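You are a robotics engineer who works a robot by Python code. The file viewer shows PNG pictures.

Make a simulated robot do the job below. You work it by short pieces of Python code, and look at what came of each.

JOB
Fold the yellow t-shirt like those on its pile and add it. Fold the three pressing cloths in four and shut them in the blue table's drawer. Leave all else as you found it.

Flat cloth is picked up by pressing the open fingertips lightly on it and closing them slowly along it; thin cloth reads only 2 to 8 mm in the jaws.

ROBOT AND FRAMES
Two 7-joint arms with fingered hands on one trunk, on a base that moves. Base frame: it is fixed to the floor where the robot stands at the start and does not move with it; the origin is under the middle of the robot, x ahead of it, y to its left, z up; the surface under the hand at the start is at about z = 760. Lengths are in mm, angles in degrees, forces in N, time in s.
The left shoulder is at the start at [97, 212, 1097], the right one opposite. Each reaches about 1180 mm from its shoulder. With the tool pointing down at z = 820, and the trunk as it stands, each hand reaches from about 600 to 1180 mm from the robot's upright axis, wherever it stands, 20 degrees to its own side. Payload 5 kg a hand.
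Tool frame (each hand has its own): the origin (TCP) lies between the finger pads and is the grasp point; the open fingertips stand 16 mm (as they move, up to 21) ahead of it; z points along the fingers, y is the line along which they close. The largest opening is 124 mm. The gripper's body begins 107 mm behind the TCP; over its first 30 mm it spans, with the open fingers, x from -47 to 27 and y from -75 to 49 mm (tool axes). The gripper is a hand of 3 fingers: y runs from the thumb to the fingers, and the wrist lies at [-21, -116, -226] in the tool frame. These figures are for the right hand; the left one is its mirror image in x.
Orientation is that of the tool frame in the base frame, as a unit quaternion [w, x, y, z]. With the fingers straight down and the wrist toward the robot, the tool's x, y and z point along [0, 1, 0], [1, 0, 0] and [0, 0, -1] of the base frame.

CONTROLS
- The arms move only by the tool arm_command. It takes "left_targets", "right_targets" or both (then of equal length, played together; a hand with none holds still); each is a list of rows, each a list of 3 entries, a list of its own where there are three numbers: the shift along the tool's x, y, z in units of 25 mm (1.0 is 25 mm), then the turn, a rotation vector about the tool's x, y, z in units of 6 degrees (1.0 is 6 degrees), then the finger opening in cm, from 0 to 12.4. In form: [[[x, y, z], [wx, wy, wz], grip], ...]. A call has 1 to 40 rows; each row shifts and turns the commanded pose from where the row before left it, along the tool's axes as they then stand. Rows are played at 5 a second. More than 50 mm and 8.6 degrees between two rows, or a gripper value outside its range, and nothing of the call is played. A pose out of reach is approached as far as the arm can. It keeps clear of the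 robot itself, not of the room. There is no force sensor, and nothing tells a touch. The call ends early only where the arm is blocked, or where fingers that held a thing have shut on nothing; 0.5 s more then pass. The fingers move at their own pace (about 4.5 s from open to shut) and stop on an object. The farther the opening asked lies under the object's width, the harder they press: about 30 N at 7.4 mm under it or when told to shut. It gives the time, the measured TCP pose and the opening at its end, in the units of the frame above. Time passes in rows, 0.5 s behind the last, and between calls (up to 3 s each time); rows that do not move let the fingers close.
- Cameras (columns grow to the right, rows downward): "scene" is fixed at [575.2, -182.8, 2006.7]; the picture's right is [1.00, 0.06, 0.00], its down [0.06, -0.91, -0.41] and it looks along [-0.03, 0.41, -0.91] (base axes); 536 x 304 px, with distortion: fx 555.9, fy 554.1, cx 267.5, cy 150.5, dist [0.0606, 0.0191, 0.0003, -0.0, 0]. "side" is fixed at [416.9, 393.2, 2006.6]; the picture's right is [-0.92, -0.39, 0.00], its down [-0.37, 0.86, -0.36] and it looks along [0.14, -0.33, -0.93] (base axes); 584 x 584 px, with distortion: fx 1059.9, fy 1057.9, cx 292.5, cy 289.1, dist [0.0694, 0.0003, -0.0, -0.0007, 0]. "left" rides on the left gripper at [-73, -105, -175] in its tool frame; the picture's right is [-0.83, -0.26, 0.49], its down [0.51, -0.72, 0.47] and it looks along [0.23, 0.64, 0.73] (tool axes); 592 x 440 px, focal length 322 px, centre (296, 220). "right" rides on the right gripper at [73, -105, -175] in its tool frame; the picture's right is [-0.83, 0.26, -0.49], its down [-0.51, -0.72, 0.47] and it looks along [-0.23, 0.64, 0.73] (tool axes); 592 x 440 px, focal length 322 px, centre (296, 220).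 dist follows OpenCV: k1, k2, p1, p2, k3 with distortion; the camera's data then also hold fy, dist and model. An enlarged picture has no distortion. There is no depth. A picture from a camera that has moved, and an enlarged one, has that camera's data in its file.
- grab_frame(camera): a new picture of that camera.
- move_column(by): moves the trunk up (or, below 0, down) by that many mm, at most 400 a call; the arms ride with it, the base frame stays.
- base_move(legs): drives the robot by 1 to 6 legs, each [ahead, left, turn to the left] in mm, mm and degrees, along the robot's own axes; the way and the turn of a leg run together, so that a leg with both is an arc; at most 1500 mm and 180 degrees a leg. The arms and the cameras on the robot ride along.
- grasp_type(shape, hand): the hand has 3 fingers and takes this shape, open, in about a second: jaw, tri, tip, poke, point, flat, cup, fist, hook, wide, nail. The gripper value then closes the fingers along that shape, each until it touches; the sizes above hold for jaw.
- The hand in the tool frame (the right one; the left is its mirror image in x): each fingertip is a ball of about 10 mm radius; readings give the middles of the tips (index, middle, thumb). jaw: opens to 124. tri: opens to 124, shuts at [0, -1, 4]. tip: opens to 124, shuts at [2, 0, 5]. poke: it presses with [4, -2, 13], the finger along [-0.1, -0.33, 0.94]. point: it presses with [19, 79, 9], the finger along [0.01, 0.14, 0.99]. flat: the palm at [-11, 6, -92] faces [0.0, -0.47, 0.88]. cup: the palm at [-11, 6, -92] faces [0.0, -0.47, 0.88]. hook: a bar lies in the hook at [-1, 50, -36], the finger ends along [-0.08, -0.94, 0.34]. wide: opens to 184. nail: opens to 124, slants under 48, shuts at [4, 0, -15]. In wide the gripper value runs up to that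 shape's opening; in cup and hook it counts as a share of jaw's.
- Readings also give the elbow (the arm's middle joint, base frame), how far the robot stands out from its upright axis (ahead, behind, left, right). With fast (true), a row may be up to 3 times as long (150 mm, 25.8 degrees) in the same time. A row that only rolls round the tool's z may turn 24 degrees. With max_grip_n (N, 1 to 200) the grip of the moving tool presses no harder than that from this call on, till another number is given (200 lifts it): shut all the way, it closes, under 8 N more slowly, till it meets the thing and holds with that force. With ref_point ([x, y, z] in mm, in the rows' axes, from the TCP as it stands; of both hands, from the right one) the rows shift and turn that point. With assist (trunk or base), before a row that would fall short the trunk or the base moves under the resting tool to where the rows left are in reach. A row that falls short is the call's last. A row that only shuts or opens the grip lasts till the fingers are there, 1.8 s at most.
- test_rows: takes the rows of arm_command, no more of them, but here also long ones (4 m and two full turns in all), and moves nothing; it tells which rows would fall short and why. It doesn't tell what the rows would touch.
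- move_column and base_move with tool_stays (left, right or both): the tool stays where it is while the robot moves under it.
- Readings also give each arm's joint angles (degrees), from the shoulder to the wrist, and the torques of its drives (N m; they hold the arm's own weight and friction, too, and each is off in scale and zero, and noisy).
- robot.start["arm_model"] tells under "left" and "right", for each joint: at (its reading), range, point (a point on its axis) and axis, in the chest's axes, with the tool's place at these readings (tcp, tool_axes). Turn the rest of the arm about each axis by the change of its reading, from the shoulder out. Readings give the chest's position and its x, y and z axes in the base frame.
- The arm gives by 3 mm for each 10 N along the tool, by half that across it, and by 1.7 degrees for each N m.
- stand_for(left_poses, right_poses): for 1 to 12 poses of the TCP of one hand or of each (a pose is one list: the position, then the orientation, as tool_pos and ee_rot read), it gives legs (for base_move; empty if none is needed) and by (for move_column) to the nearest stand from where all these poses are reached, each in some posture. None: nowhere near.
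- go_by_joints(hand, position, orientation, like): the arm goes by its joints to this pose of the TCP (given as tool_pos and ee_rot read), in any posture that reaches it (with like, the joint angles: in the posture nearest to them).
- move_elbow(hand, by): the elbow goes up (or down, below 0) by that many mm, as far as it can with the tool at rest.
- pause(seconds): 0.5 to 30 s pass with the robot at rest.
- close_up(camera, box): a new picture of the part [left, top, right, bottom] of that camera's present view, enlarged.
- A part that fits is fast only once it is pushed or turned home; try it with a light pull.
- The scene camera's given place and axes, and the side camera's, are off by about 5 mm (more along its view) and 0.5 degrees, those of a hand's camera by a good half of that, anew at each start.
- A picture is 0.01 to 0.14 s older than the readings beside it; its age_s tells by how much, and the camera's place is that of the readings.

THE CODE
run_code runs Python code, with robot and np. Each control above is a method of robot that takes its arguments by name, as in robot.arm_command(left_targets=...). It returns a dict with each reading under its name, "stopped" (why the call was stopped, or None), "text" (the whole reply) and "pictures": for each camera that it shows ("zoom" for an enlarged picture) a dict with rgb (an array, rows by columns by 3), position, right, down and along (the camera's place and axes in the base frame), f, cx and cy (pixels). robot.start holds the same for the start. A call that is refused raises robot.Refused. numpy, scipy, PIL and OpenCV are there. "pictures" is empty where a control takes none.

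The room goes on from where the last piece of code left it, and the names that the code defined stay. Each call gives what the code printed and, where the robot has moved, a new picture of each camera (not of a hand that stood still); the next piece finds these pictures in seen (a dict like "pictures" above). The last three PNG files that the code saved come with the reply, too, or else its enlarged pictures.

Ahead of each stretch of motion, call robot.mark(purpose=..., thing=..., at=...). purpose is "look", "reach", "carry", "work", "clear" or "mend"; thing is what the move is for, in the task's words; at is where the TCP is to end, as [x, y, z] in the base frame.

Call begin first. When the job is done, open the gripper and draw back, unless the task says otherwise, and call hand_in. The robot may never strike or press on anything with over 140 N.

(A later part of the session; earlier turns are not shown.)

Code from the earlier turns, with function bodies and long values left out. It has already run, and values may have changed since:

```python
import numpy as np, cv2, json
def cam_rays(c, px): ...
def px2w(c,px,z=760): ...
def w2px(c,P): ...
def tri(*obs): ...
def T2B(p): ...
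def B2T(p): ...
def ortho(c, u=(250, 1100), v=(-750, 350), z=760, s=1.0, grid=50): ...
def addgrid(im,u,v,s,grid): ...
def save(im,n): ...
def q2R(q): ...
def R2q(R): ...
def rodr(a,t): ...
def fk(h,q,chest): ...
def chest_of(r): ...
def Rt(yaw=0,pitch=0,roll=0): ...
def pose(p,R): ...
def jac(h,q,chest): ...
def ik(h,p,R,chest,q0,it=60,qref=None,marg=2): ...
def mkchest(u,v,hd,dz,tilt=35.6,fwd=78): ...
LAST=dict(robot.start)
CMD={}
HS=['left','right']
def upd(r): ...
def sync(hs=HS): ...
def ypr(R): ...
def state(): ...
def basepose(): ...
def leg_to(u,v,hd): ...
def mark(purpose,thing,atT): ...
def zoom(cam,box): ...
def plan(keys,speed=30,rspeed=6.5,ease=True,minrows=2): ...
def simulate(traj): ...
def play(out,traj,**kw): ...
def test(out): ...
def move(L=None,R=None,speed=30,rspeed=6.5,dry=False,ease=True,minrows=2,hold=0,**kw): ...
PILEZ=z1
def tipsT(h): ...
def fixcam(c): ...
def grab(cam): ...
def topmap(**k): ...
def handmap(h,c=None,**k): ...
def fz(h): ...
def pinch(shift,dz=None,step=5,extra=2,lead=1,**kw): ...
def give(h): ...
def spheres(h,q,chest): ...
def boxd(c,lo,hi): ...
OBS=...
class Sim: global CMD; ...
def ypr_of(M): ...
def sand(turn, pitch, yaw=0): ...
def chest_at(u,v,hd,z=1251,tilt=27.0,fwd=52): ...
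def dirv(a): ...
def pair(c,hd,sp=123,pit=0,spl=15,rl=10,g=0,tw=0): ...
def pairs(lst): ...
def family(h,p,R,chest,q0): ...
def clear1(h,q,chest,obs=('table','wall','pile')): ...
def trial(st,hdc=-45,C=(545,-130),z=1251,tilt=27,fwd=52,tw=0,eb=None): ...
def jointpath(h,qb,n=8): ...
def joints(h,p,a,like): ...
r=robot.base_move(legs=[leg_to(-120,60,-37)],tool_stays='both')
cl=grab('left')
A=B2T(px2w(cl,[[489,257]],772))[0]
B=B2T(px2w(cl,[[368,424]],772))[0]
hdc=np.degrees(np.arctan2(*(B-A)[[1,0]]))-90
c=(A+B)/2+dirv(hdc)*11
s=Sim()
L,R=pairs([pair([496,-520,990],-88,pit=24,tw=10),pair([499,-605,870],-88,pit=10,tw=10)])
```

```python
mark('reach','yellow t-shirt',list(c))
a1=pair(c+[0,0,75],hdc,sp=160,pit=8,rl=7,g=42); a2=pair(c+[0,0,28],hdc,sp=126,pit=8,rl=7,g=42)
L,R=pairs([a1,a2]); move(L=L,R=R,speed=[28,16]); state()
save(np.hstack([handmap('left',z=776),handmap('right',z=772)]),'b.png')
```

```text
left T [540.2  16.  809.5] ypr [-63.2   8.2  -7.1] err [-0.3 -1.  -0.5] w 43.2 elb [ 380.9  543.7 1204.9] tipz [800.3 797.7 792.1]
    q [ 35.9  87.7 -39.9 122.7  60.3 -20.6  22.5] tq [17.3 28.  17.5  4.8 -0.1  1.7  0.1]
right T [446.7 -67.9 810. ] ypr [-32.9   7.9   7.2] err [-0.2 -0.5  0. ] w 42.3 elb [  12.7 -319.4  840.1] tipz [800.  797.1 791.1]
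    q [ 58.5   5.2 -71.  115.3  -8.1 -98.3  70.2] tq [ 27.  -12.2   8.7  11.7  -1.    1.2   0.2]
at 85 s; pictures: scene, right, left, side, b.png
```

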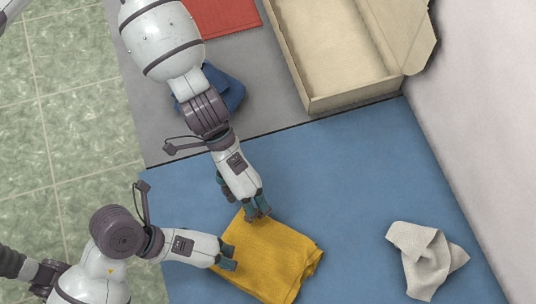

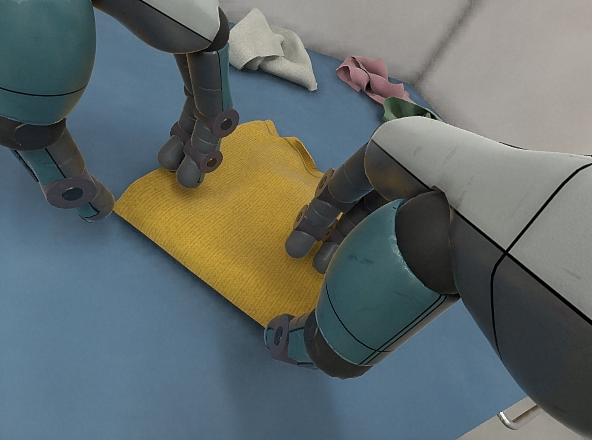

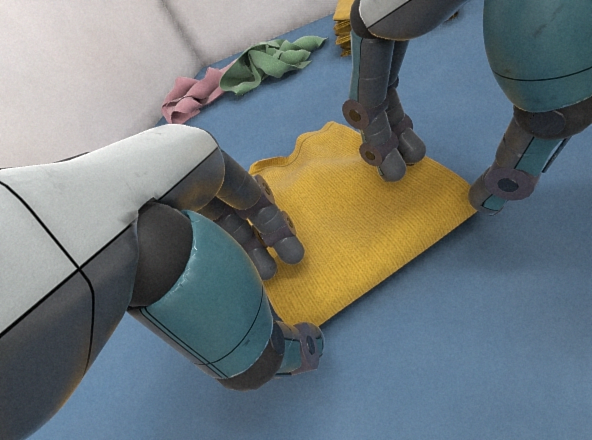

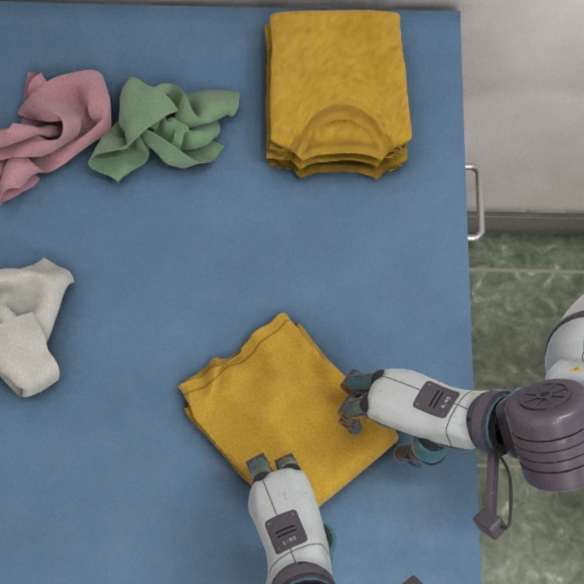

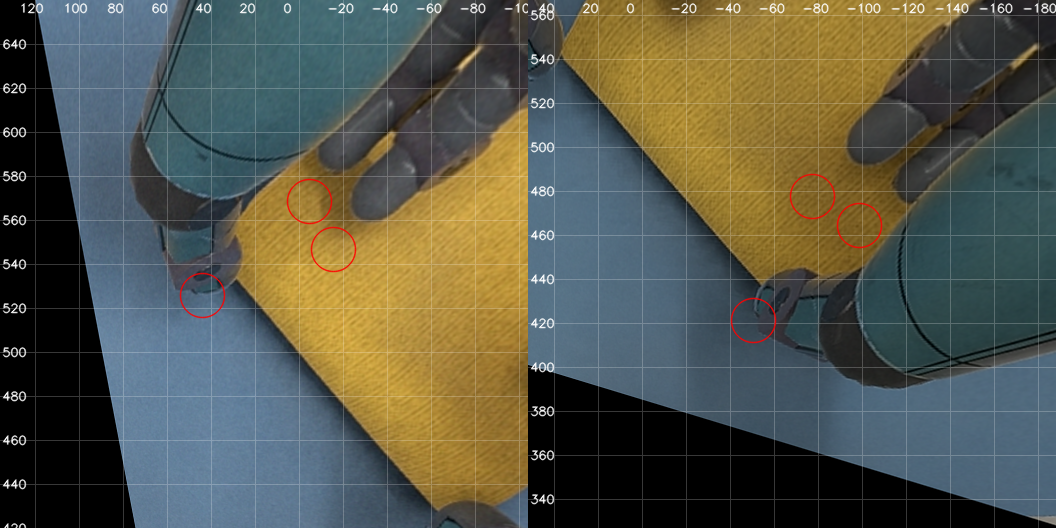

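```python
mark('reach','yellow t-shirt',list(c))
a,b=pair(c,hdc,sp=126,pit=8,rl=7,g=42); a[0][2]=782;b[0][2]=776.5
move(L=[a],R=[b],speed=9); state()
dz={h:float(np.clip(1.5-give(h),-5,2)) for h in HS}; print(dz)
pinch({'left':13,'right':13},dz=dz,max_grip_n=18)
state(); print(LAST['left_fingertips'],LAST['right_fingertips'])
save(np.hstack([fz('left'),fz('right')]),'a.png')
```

```text
left T [540.1  16.3 782.2] ypr [-63.3   8.2  -7.1] err [-0.4 -0.7  0.2] w 43.2 elb [ 381.9  540.1 1183. ] tipz [773.1 770.4 764.8]
    q [ 34.8  85.2 -40.6 120.7  57.8 -19.8  22.4] tq [16.2 27.5 16.6  4.2 -0.1  1.6  0.4]
right T [446.9 -66.8 777.3] ypr [-32.8   8.1   7.2] err [0.  0.6 0.8] w 42.3 elb [  -0.2 -319.5  833. ] tipz [767.4 764.5 758.2]
    q [ 57.2   6.2 -72.4 113.   -9.5 -94.8  71.8] tq [ 26.1 -11.1   8.   11.1  -0.8   0.7   0.1]
{'left': 1.2999999999999545, 'right': 0.7000000000000455}
left T [546.4   4.8 782.3] ypr [-63.3   8.3  -7.1] err [-0.2 -0.7  1.6] w 2.1 elb [ 383.2  536.2 1167.1] tipz [769.9 766.9 767.8]
    q [ 36.2  83.1 -40.2 119.8  59.2 -22.   20.5] tq [15.2 26.9 15.5  4.3 -0.3  0.5  0.2]
right T [457.5 -74.  777.8] ypr [-32.8   8.2   7.1] err [-0.2  0.7  2. ] w 7.5 elb [   3.9 -320.   835.9] tipz [766.9 764.1 764.9]
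    q [ 57.7   6.  -71.5 111.8  -8.9 -93.8  71.1] tq [ 24.8 -10.2   7.7   9.8  -0.5   0.3   0.1]
[[-9.1, 8.6, 4.8], [15.2, 9.9, 5.0], [-1.8, -13.2, 2.9]] [[8.2, 10.9, 3.5], [-15.5, 12.1, 3.6], [-0.4, -10.1, 1.4]]
at 90 s; pictures: scene, right, left, side, a.png
```

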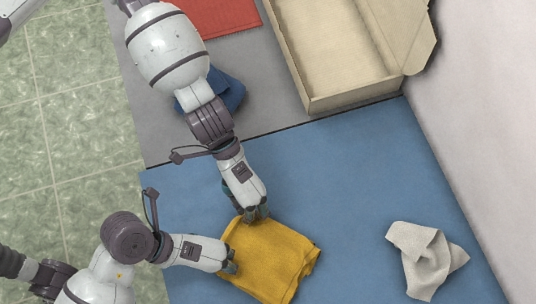

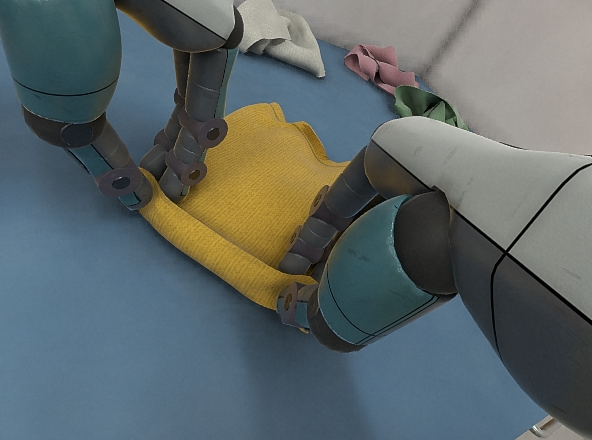

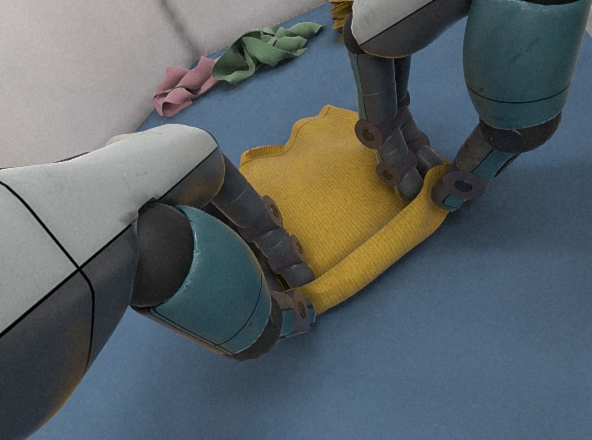

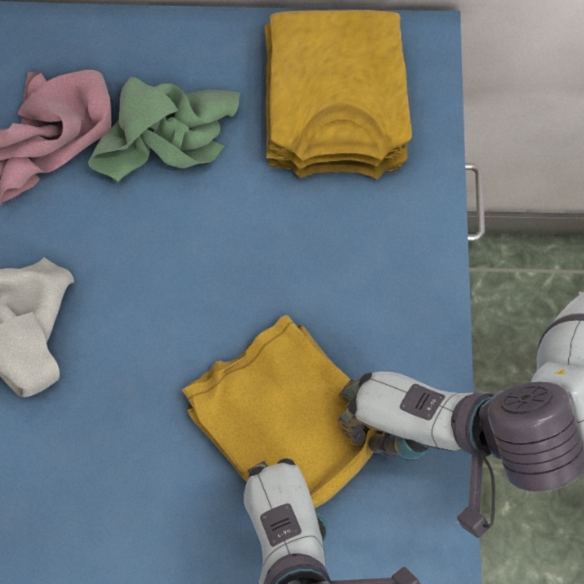

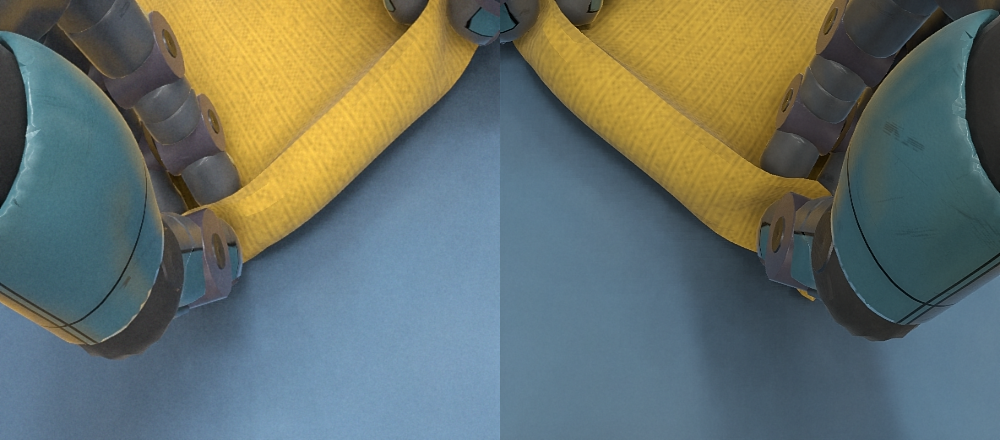

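```python
c1=(B2T(CMD['left'][0])+B2T(CMD['right'][0]))/2; print(c1,np.linalg.norm(CMD['left'][0]-CMD['right'][0]))
SP=121
def pr(c,hd,pit,tw=0,g=0,sp=None):
    a,b=pair(c,hd,sp=sp or SP,pit=pit,rl=7,tw=tw,g=g); a[0][2]+=2.5;b[0][2]-=2.5; return a,b
mark('carry','yellow t-shirt',[540,-75,890])
L,R=pairs([pr(c1+dirv(hdc)*6+[0,0,40],hdc,9),pr(c1+dirv(hdc)*40+[0,0,110],hdc,13)]); move(L=L,R=R,speed=[14,20]); state()
```

```text
[502.1 -34.6 778.2] 119.80202175659151
left T [573.4 -23.8 891.1] ypr [-62.7  12.8  -6.7] err [-0.4 -0.   0.4] w 1.8 elb [ 386.8  539.2 1203.1] tipz [879.4 876.2 876.2]
    q [ 41.5  86.7 -34.8 123.4  66.3 -25.4  20.9] tq [19.2 26.6 19.9  2.9 -0.3  1.7  0.2]
right T [ 483.6 -104.9  886.3] ypr [-33.   12.9   6.9] err [-0.4 -0.1  0.5] w 7.2 elb [  52.5 -338.3  872. ] tipz [876.3 872.3 872.7]
    q [  64.6    4.1  -67.2  116.2   -6.6 -100.6   67.2] tq [ 30.5 -11.7   9.4   9.8  -1.1   1.    0.1]
at 92 s; pictures: scene, right, left, side
```

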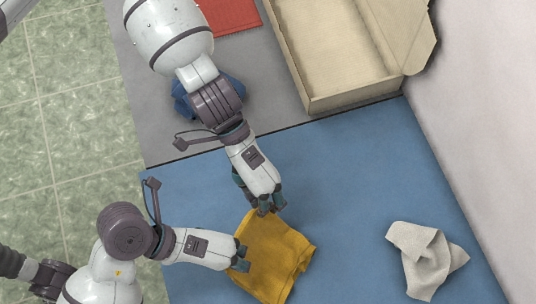

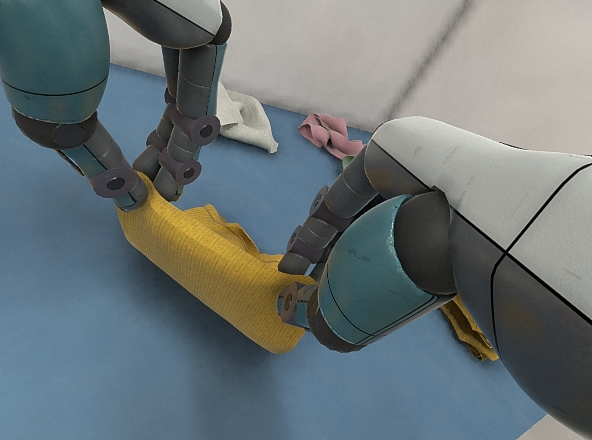

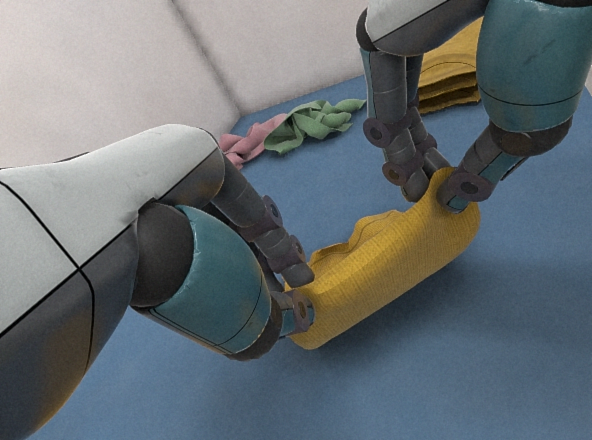

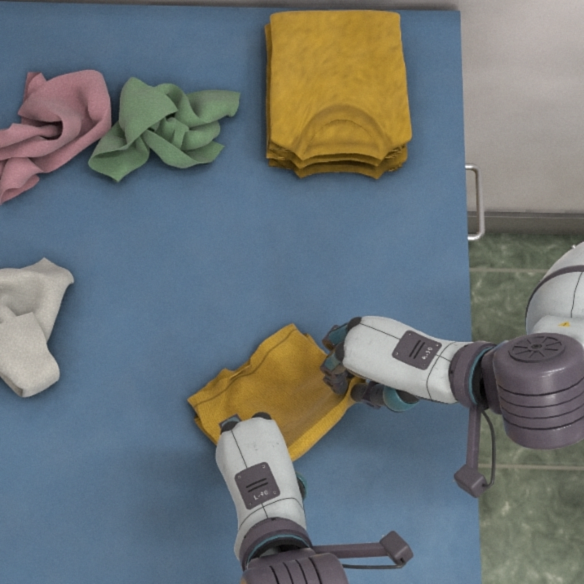

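```python
mark('carry','yellow t-shirt',[498,-520,985])
ks=[pr([562,-125,985],-50,24),pr([560,-200,1018],-60,29,tw=3),pr([515,-310,1016],-78,30,tw=7),pr([494,-410,1012],-87,30,tw=10),pr([498,-520,985],-87.5,25,tw=10)]
L,R=pairs(ks); s=Sim(); s.move(L=L,R=R,speed=[30,32,32,30,24])
move(L=L,R=R,speed=[30,32,32,30,24]); state()
```

```text
21 rows | L-R:50(cam/cam,0)
     left err 0.2 lim (np.float64(21.0), 4) q [ 85.  25. -49.  81.  78. -49. -16.] elb [ 484.   91. 1026.]
     right err 0.2 lim (np.float64(3.0), 6) q [ 69.  28. -46. 116.  -7. -98.  69.] elb [ -63. -503.  939.]
left T [ 557.5 -518.   987.6] ypr [-92.4  25.   -6.7] err [-1.  -0.7  0.1] w 1.5 elb [ 484.5   92.5 1026.9] tipz [977.6 976.6 970.2]
    q [ 84.9  25.3 -49.9  81.5  78.2 -48.3 -16.1] tq [49.1  6.  18.5  6.9  0.2  2.1  0.2]
right T [ 437.2 -522.2  982.2] ypr [-62.4  25.1   6.9] err [-0.3  0.5 -0.3] w 7.2 elb [ -62.7 -501.1  936.9] tipz [974.6 970.7 965.8]
    q [ 69.2  27.8 -45.5 115.7  -7.  -98.   69.1] tq [38.5  4.1 12.2  8.7 -1.4  0.9  0.1]
at 97 s; pictures: scene, right, left, side
```

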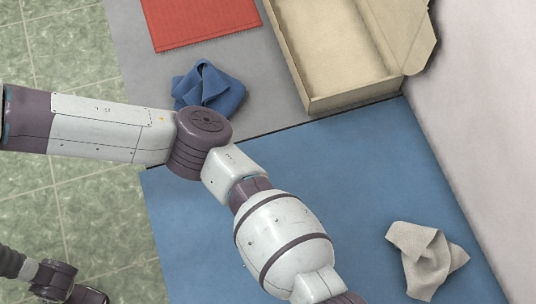

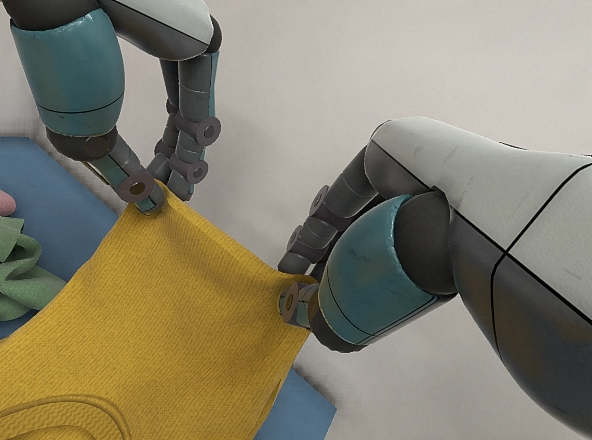

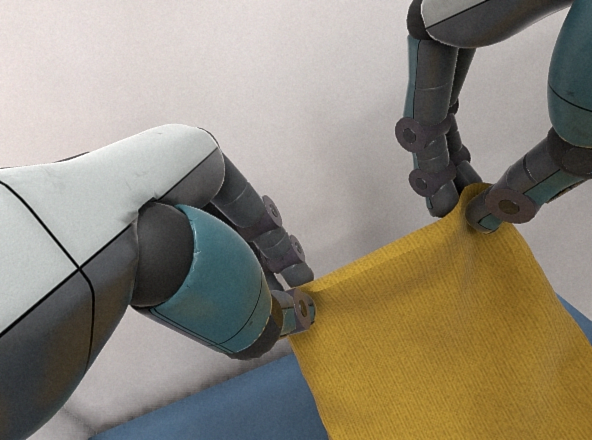

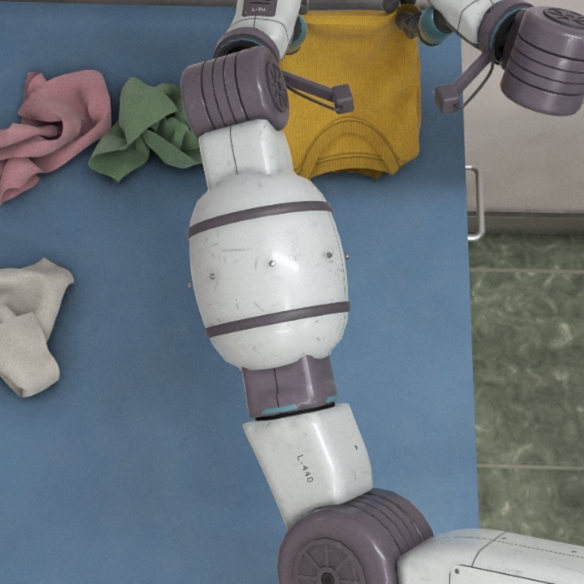

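```python
z=zoom('side',[240,0,440,200]); save(np.hstack([z['rgb'],PILEZ['rgb']]),'a.png')
```

```text
at 98 s; pictures: a.png
```

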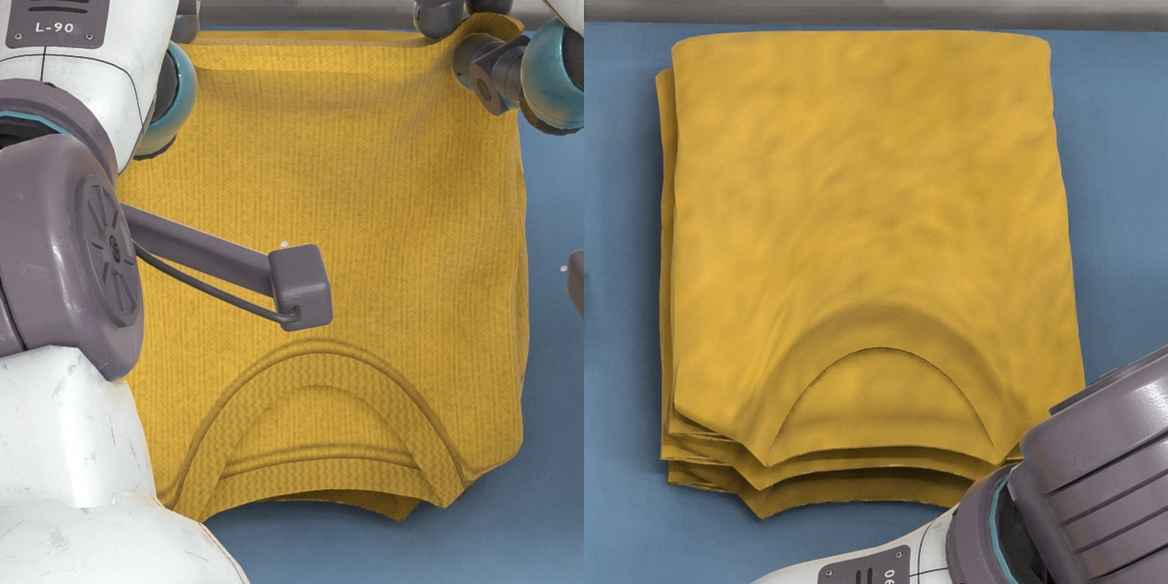

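```python
mark('carry','yellow t-shirt',[507,-617,862])
ks=[pr([506,-570,955],-87.5,24,tw=10),pr([508,-604,897],-87.5,20,tw=10),pr([507,-616,860],-87.5,16,tw=10)]
L,R=pairs(ks); s=Sim(); s.move(L=L,R=R,speed=18)
move(L=L,R=R,speed=[20,18,12]); state()
z=zoom('side',[240,0,440,200]); save(np.hstack([z['rgb'],PILEZ['rgb']]),'a.png')
```

```text
11 rows | l-wall:44(hand,10), r-wall:31(hand,10), L-R:52(cam/cam,10)
     left err 0.2 lim (np.float64(32.0), 2) q [ 89.   9. -54.  52.  80. -48. -30.] elb [ 438.  -37. 1036.]
     right err 0.3 lim (np.float64(18.0), 6) q [ 65.  31. -42. 100.   2. -81.  69.] elb [-101. -506.  929.]
left T [ 566.4 -613.2  862. ] ypr [-92.5  16.3  -6.9] err [-1.   0.2 -0.5] w 1.5 elb [ 438.9  -35.6 1033. ] tipz [850.5 848.7 846.1]
    q [ 88.6   9.5 -54.3  52.7  79.9 -48.2 -30. ] tq [53.8  0.9 13.2  8.4  0.3  1.3  0.2]
right T [ 446.  -618.2  857.4] ypr [-62.7  16.2   6.8] err [-0.5  0.4 -0.1] w 7.2 elb [-100.9 -507.9  930. ] tipz [848.1 844.  842.4]
    q [ 65.7  31.4 -42.9 100.1   2.  -81.1  69.2] tq [39.1  8.6 12.8  9.8 -0.9  0.9  0.2]
at 102 s; pictures: scene, right, left, side, a.png
```

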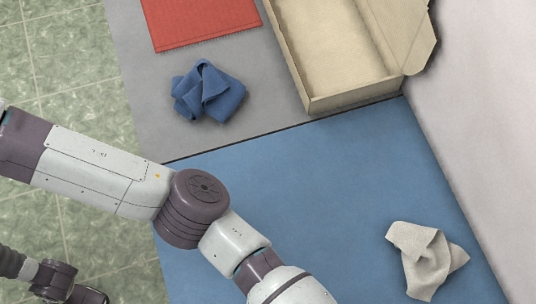

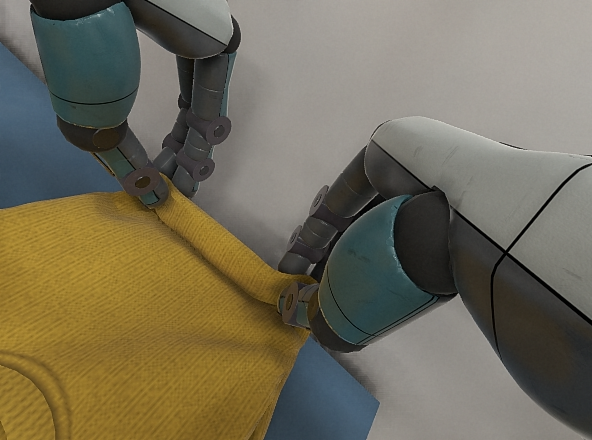

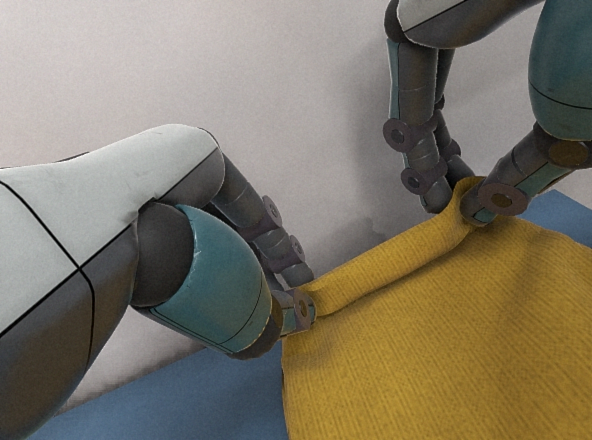

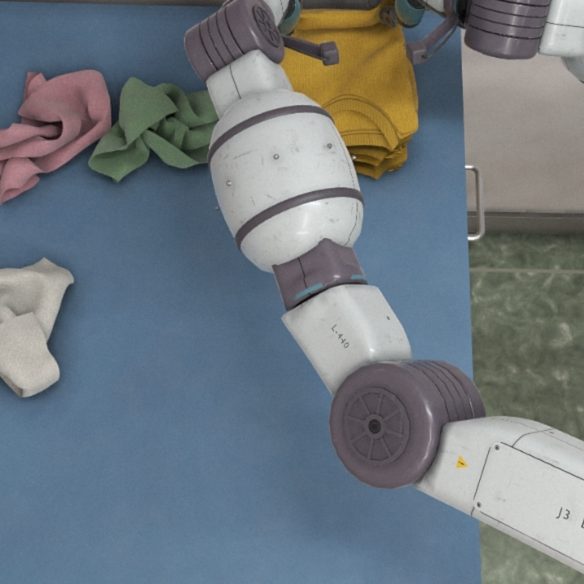

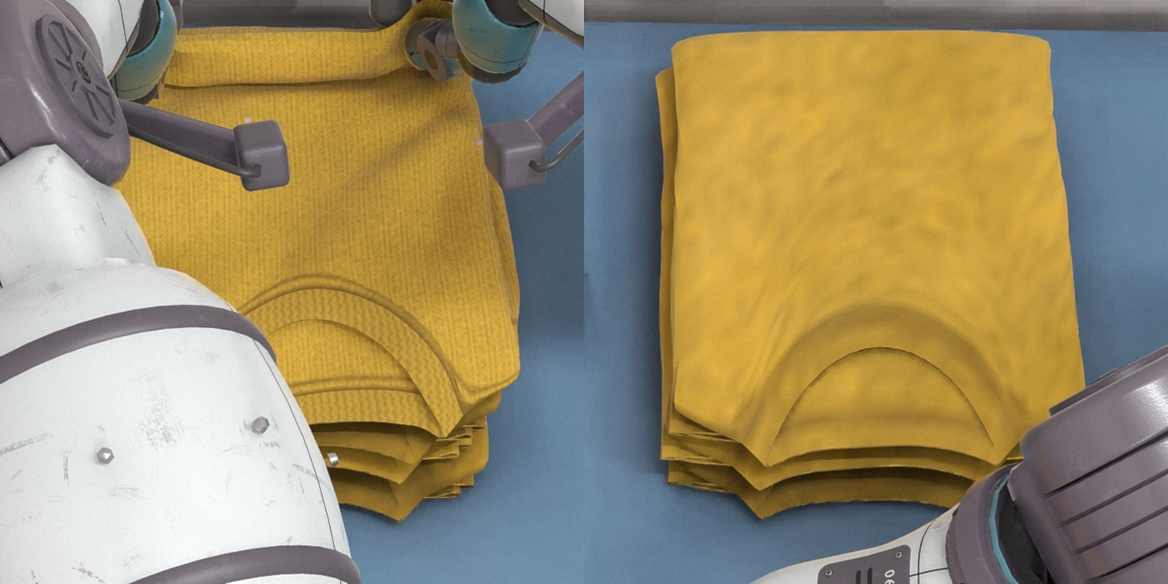

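```python
mark('clear','yellow t-shirt',[507,-626,860])
ks=[pr([507,-624,858],-87.5,20,tw=10,g=20)]
L,R=pairs(ks); move(L=L,R=R,speed=3,rspeed=2,hold=1); state()
z=zoom('side',[240,0,440,200]); save(np.hstack([z['rgb'],PILEZ['rgb']]),'a.png')
```

```text
left T [ 566.8 -620.9  860.1] ypr [-92.6  19.9  -7. ] err [-0.6  0.5 -0.4] w 20.4 elb [ 432.9  -34.6 1023.1] tipz [852.7 850.1 838.5]
    q [ 87.1   9.1 -52.5  52.4  81.4 -45.6 -33.1] tq [52.7  0.3 13.3  8.3  0.7  1.4  0.2]
right T [ 446.  -626.3  856.2] ypr [-62.4  19.8   6.9] err [-0.5  0.3  0.7] w 19.5 elb [-108.1 -506.9  926.9] tipz [849.4 846.5 835.3]
    q [ 64.8  31.9 -43.4 100.2  -1.7 -78.7  70.6] tq [39.5  8.9 13.5 10.4 -1.1  1.3  0.1]
at 105 s; pictures: scene, right, left, side, a.png
```

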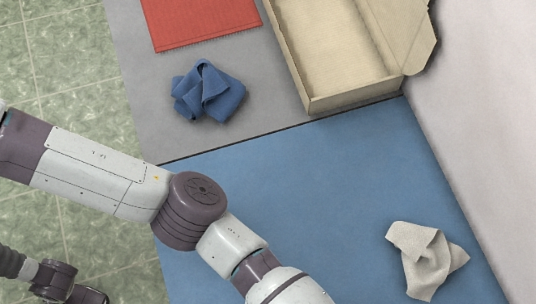

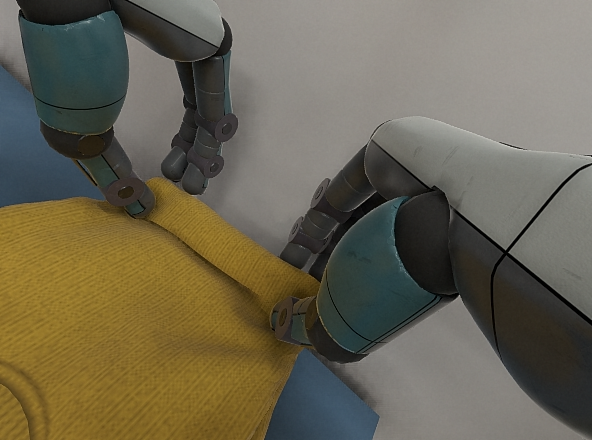

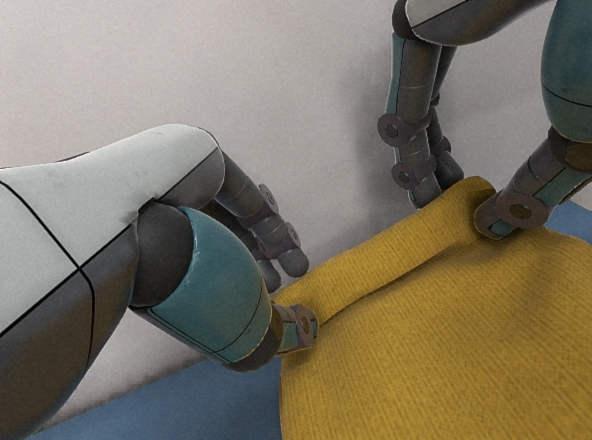

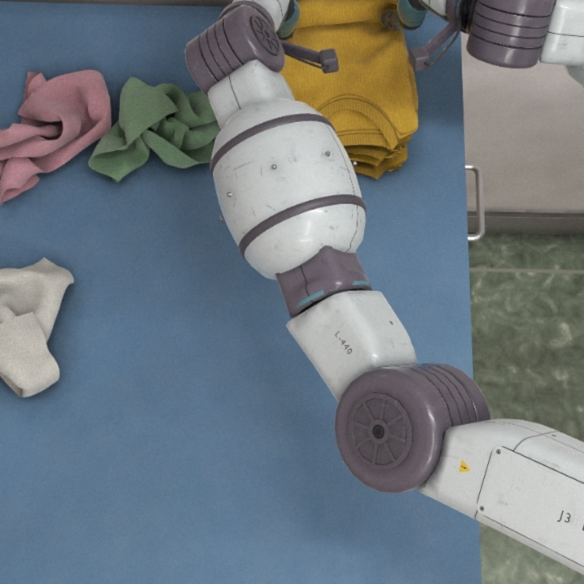

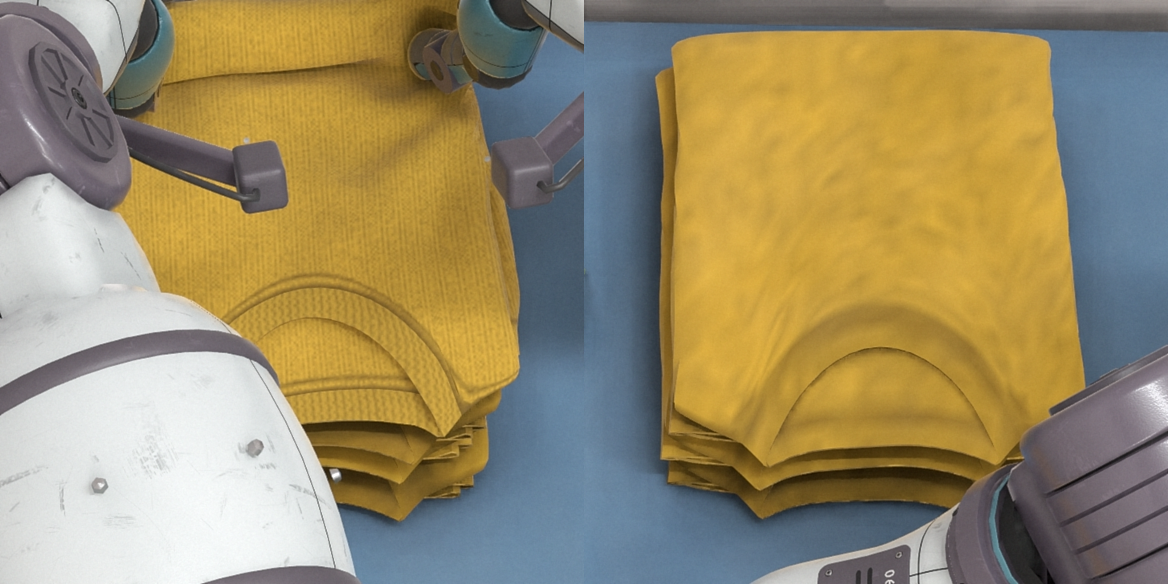

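```python
mark('clear','yellow t-shirt',[620,-280,960])
a0,b0=pr([507,-627,880],-87.5,20,tw=10,g=22); a1,b1=pr([507,-600,935],-87.5,18,tw=10,g=22)
L=[a0,a1,([640,-430,965],(-65,8,0),45),([700,-300,950],(-40,0,0),45)]
R=[b0,b1,([460,-520,960],(-45,12,0),45),([470,-330,930],(-20,5,0),45)]
s=Sim(); s.move(L=L,R=R,speed=[12,25,35,35])
move(L=L,R=R,speed=[12,25,35,35]); state()
z=zoom('side',[240,0,440,200]); save(np.hstack([z['rgb'],PILEZ['rgb']]),'a.png')
```

```text
17 rows | l-wall:40(hand,1), r-wall:27(hand,1), L-R:51(cam/cam,6)
     left err 0.3 lim (np.float64(32.0), 2) q [ 89.  41. -57.  93.  46. -75.  40.] elb [ 517.  210. 1080.]
     right err 0.2 lim (np.float64(24.0), 6) q [ 73.  23. -51. 115.  25. -90.  44.] elb [ -15. -489.  947.]
left T [ 700.2 -299.6  949.7] ypr [-40.3   0.2   0.1] err [ 0.2  0.4 -0.3] w 43.5 elb [ 515.9  209.1 1075.9] tipz [934.8 934.3 936.5]
    q [ 88.1  41.1 -55.7  93.1  45.2 -75.5  39.7] tq [45.4  7.9 19.8  5.  -0.7  1.1  0.2]
right T [ 469.9 -329.6  930.1] ypr [-20.2   5.3  -0.2] err [-0.1  0.4  0.1] w 43.8 elb [ -14.6 -488.2  946. ] tipz [918.5 917.7 912.9]
    q [ 73.1  23.  -51.4 115.3  24.8 -90.3  43.7] tq [38.1 -0.5 12.9  7.6 -0.5  1.5  0.2]
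at 110 s; pictures: scene, right, left, side, a.png
```

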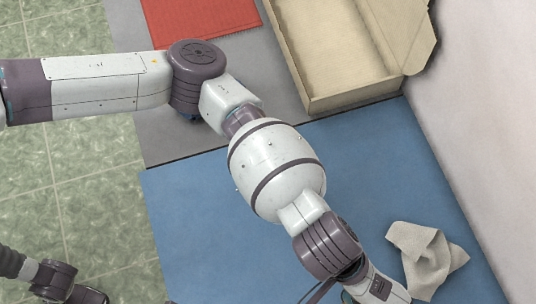

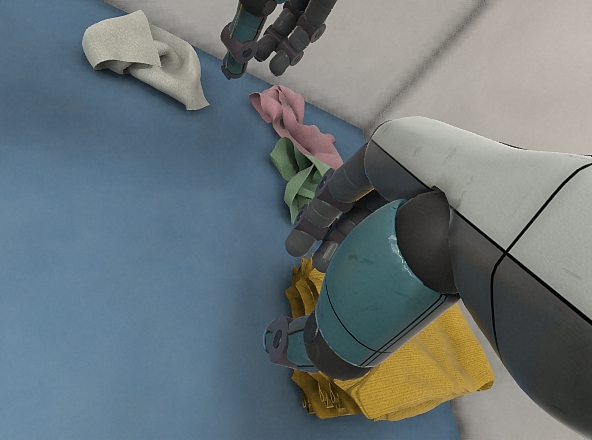

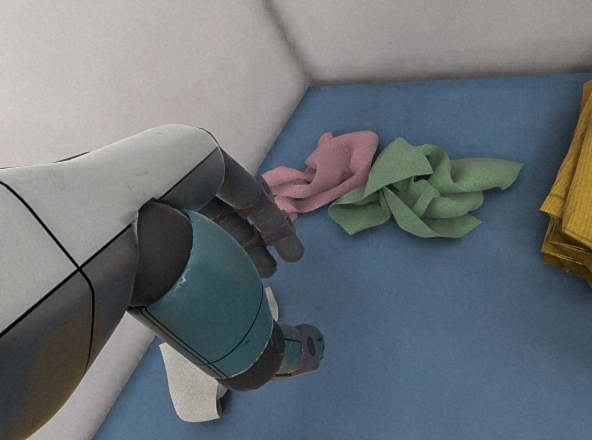

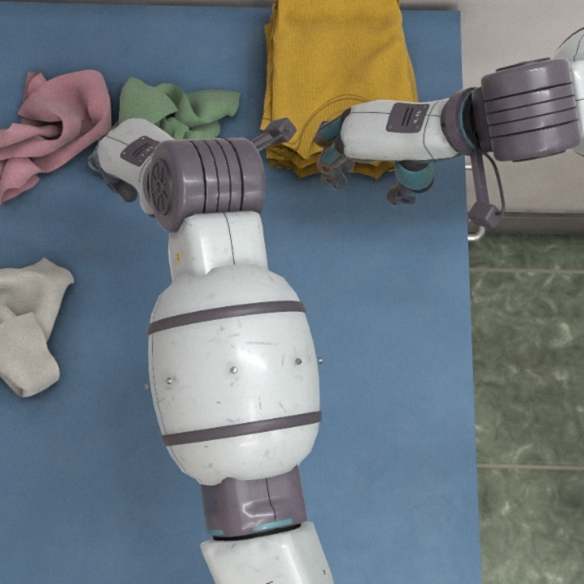

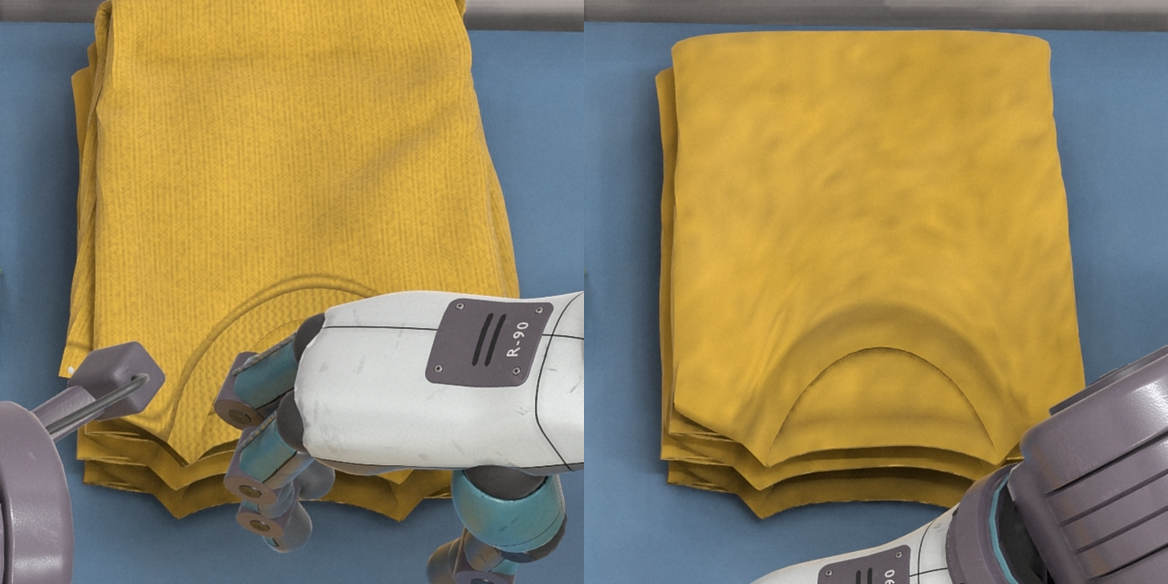

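```python
cr=grab('right'); print('shirt near fold corner',B2T(px2w(cr,[[494,385]],830)))
ZG=zoom('left',[310,110,540,260]); ZW=zoom('scene',[365,205,495,304]); ZWr=zoom('right',[70,0,230,120]); ZP=zoom('right',[230,70,370,190])
ZS=zoom('right',[280,260,520,440])
def mont(ims,h=440): return np.hstack([cv2.resize(i,(int(i.shape[1]*h/i.shape[0]),h),interpolation=cv2.INTER_CUBIC) for i in ims])
save(mont([ZG['rgb'],ZP['rgb']],520),'a.png'); save(mont([ZW['rgb'],ZWr['rgb']],500),'b.png'); save(ZS['rgb'],'c.png')
```

```text
shirt near fold corner [[ 431.4 -688.4  830. ]]
at 110 s; pictures: a.png, b.png, c.png
```

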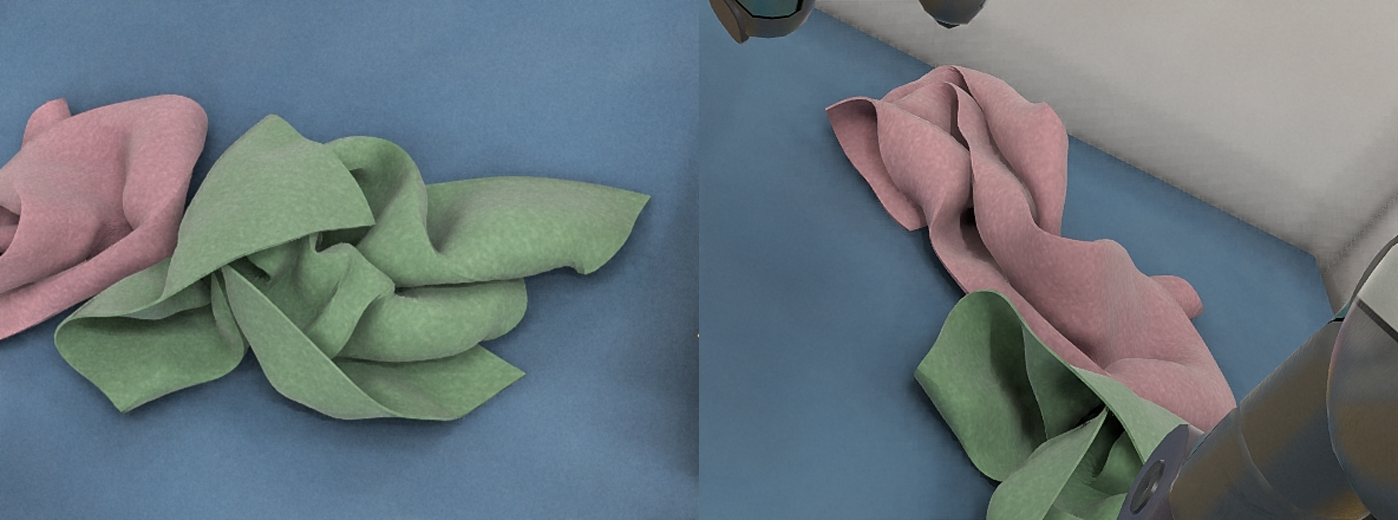

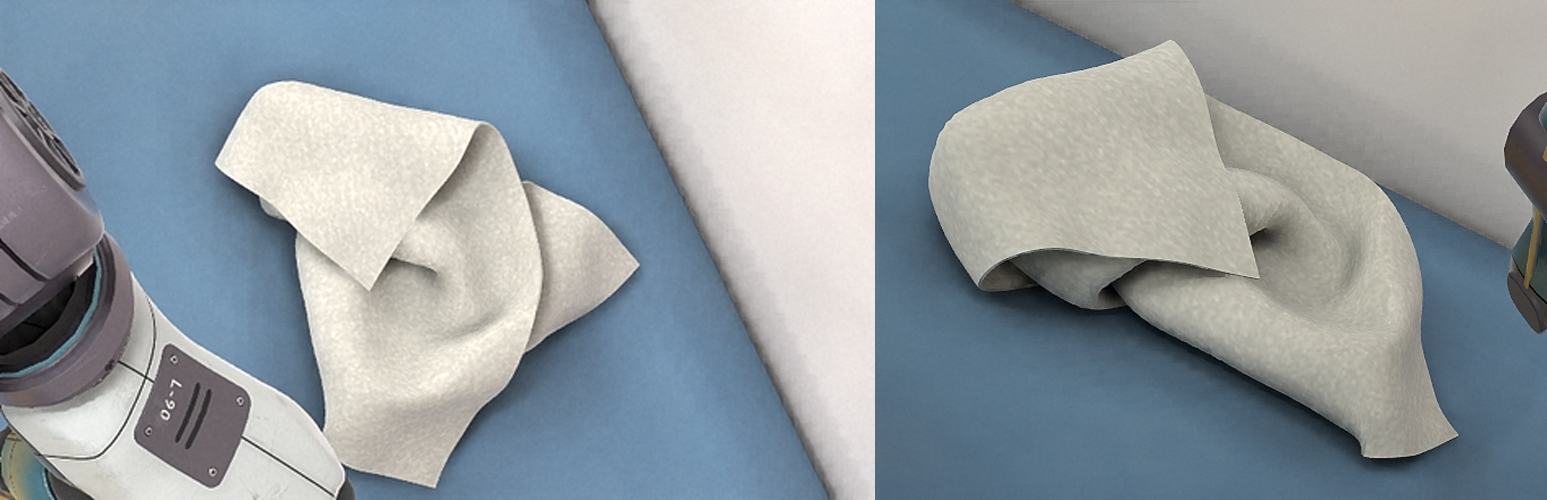

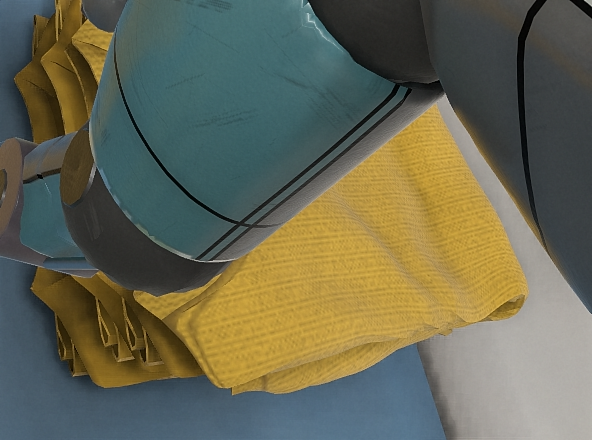

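```python
for zz in (820,830,840,850): print(zz,B2T(px2w(ZS,[[528,300],[437,110],[222,388]],zz)).round().tolist())
print('table right edge',B2T(px2w(ZS,[[420,345],[445,438]],760)))
print(B2T(ZS['position']))
save(ortho(ZS,u=(380,620),v=(-720,-400),z=835,s=3,grid=20),'a.png')
zz=zoom('left',[500,60,592,300]); save(zz['rgb'],'b.png')
```

```text
820 [[436.0, -710.0, 820.0], [545.0, -694.0, 820.0], [402.0, -470.0, 820.0]]
830 [[434.0, -693.0, 830.0], [539.0, -677.0, 830.0], [402.0, -461.0, 830.0]]
840 [[432.0, -675.0, 840.0], [533.0, -660.0, 840.0], [401.0, -452.0, 840.0]]
850 [[430.0, -657.0, 850.0], [527.0, -642.0, 850.0], [400.0, -443.0, 850.0]]
table right edge [[ 422.5 -686.   760. ]
 [ 377.3 -681.9  760. ]]
[ 382.8 -218.7 1095. ]
at 110 s; pictures: a.png, b.png
```

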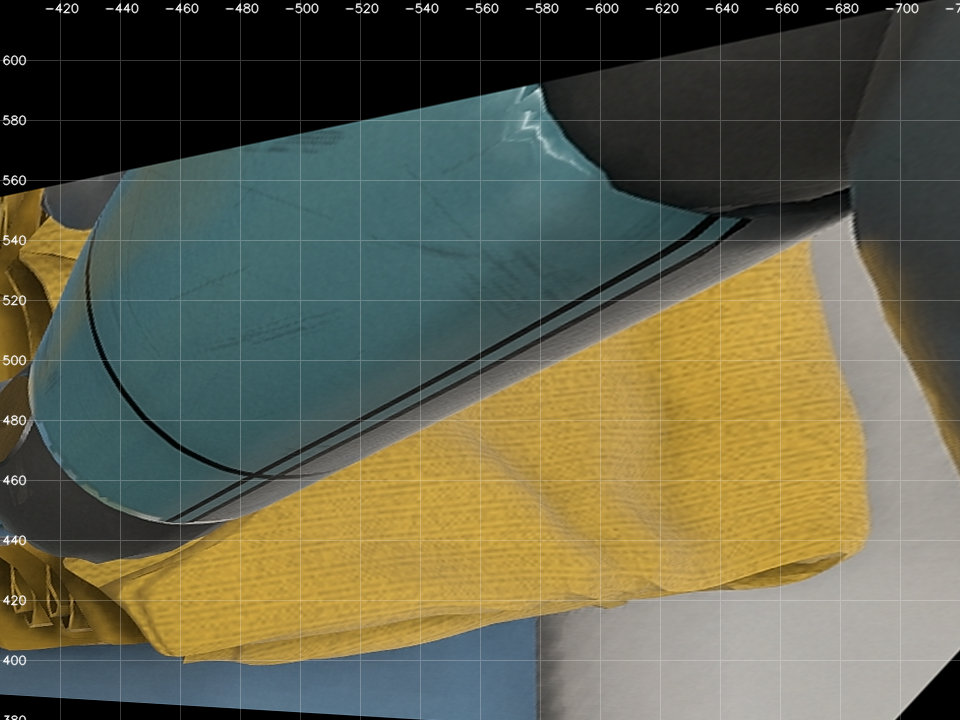

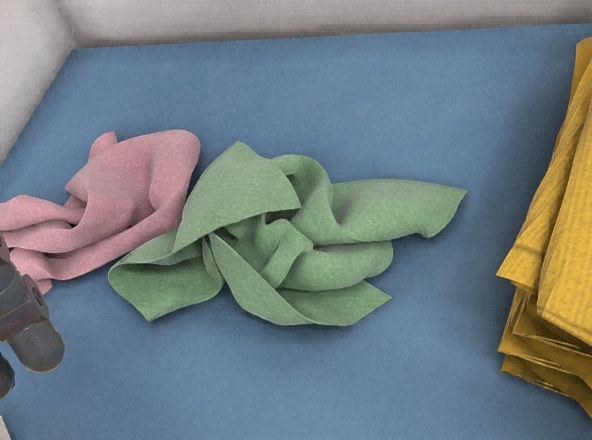

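```python
OBS['pile']=([400,-680,760],[600,-412,845])
ZH=zoom('side',[430,140,530,260]); save(ZH['rgb'],'a.png')
def trial(st,pit=55,turn=0,z=1251,tilt=27,fwd=52,hz=700):
    print('=== stand',st,pit,turn,z)
    s=Sim()
    if st: s.rebase(chest_at(*st,z=z,tilt=tilt,fwd=fwd))
    a=sand(turn,pit)
    s.move(R=[([260,-390,880],sand(turn,25),30),([220,-410,770],a,30),([305,-418,hz],a,30)],name='reach')
    s.move(R=[([30,-418,hz],a,30)],name='pull')
    s.move(R=[([-20,-418,hz+60],a,30),([100,-350,950],(0,10),30)],name='off')
trial(None,45,25)
trial((-330,-30,-20),55,10)
trial((-400,-30,-20),55,10)
trial((-400,50,-25),50,15)
```

```text
=== stand None 45 25 1251
reach 17 rows | r-table:37(hand,16)
     right err 0.3 lim (np.float64(2.0), 4) q [ 32.  46. -52. 112. -67. -36.  86.] elb [-342. -442.  891.]
pull 11 rows | r-table:51(hand,0)
     right err 0.2 lim (np.float64(22.0), 4) q [  6.  72. -52. 122. -95. -55. 118.] elb [-491. -486. 1073.]
off 12 rows | r-wall:60(elbow,7)
     right err 161.7 lim (np.float64(2.0), 4) q [ -1. 142. -12. 142. -38. -32. 144.] elb [-203. -517. 1555.]
=== stand (-330, -30, -20) 55 10 1251
reach 17 rows | r-table:54(hand,16), r-wall:-13(elbow,6)
     right err 0.3 lim (np.float64(15.0), 4) q [ 26.  26. -27.  98. -91. -17. 109.] elb [-382. -445.  805.]
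pull 11 rows | 
     right err 0.2 lim (np.float64(27.0), 4) q [  -5.   48.  -25.  117. -107.  -38.  129.] elb [-593. -524.  941.]
off 13 rows | r-wall:-70(elbow,9)
     right err 129.0 lim (np.float64(2.0), 4) q [ 60.  63. -44. 142.  35. -74.  52.] elb [-340. -695. 1057.]
=== stand (-400, -30, -20) 55 10 1251
reach 16 rows | r-table:54(hand,15), r-wall:9(elbow,5)
     right err 0.2 lim (np.float64(23.0), 2) q [ 28.   0.  -2.  90. -81.  10.  75.] elb [-368. -266.  764.]
pull 11 rows | 
     right err 0.1 lim (np.float64(21.0), 2) q [ -2.  -2.  11. 114. -69.  24.  67.] elb [-595. -173.  808.]
off 13 rows | r-wall:-54(elbow,10)
     right err 56.8 lim (np.float64(2.0), 4) q [ 61.  53. -42. 140.  34. -79.  46.] elb [-350. -665. 1003.]
=== stand (-400, 50, -25) 50 15 1251
reach 16 rows | r-table:47(hand,15)
     right err 0.3 lim (np.float64(26.0), 6) q [ 36.  16. -21.  87. -56.  -7.  65.] elb [-379. -327.  791.]
pull 11 rows | 
     right err 0.1 lim (np.float64(31.0), 4) q [  2.  19.  -1. 113. -59.   5.  66.] elb [-633. -243.  815.]
off 12 rows | r-wall:20(elbow,10)
     right err 0.2 lim (np.float64(3.0), 4) q [ 63.  56. -42. 133.  42. -70.  37.] elb [-411. -599. 1025.]
at 110 s; pictures: a.png
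```

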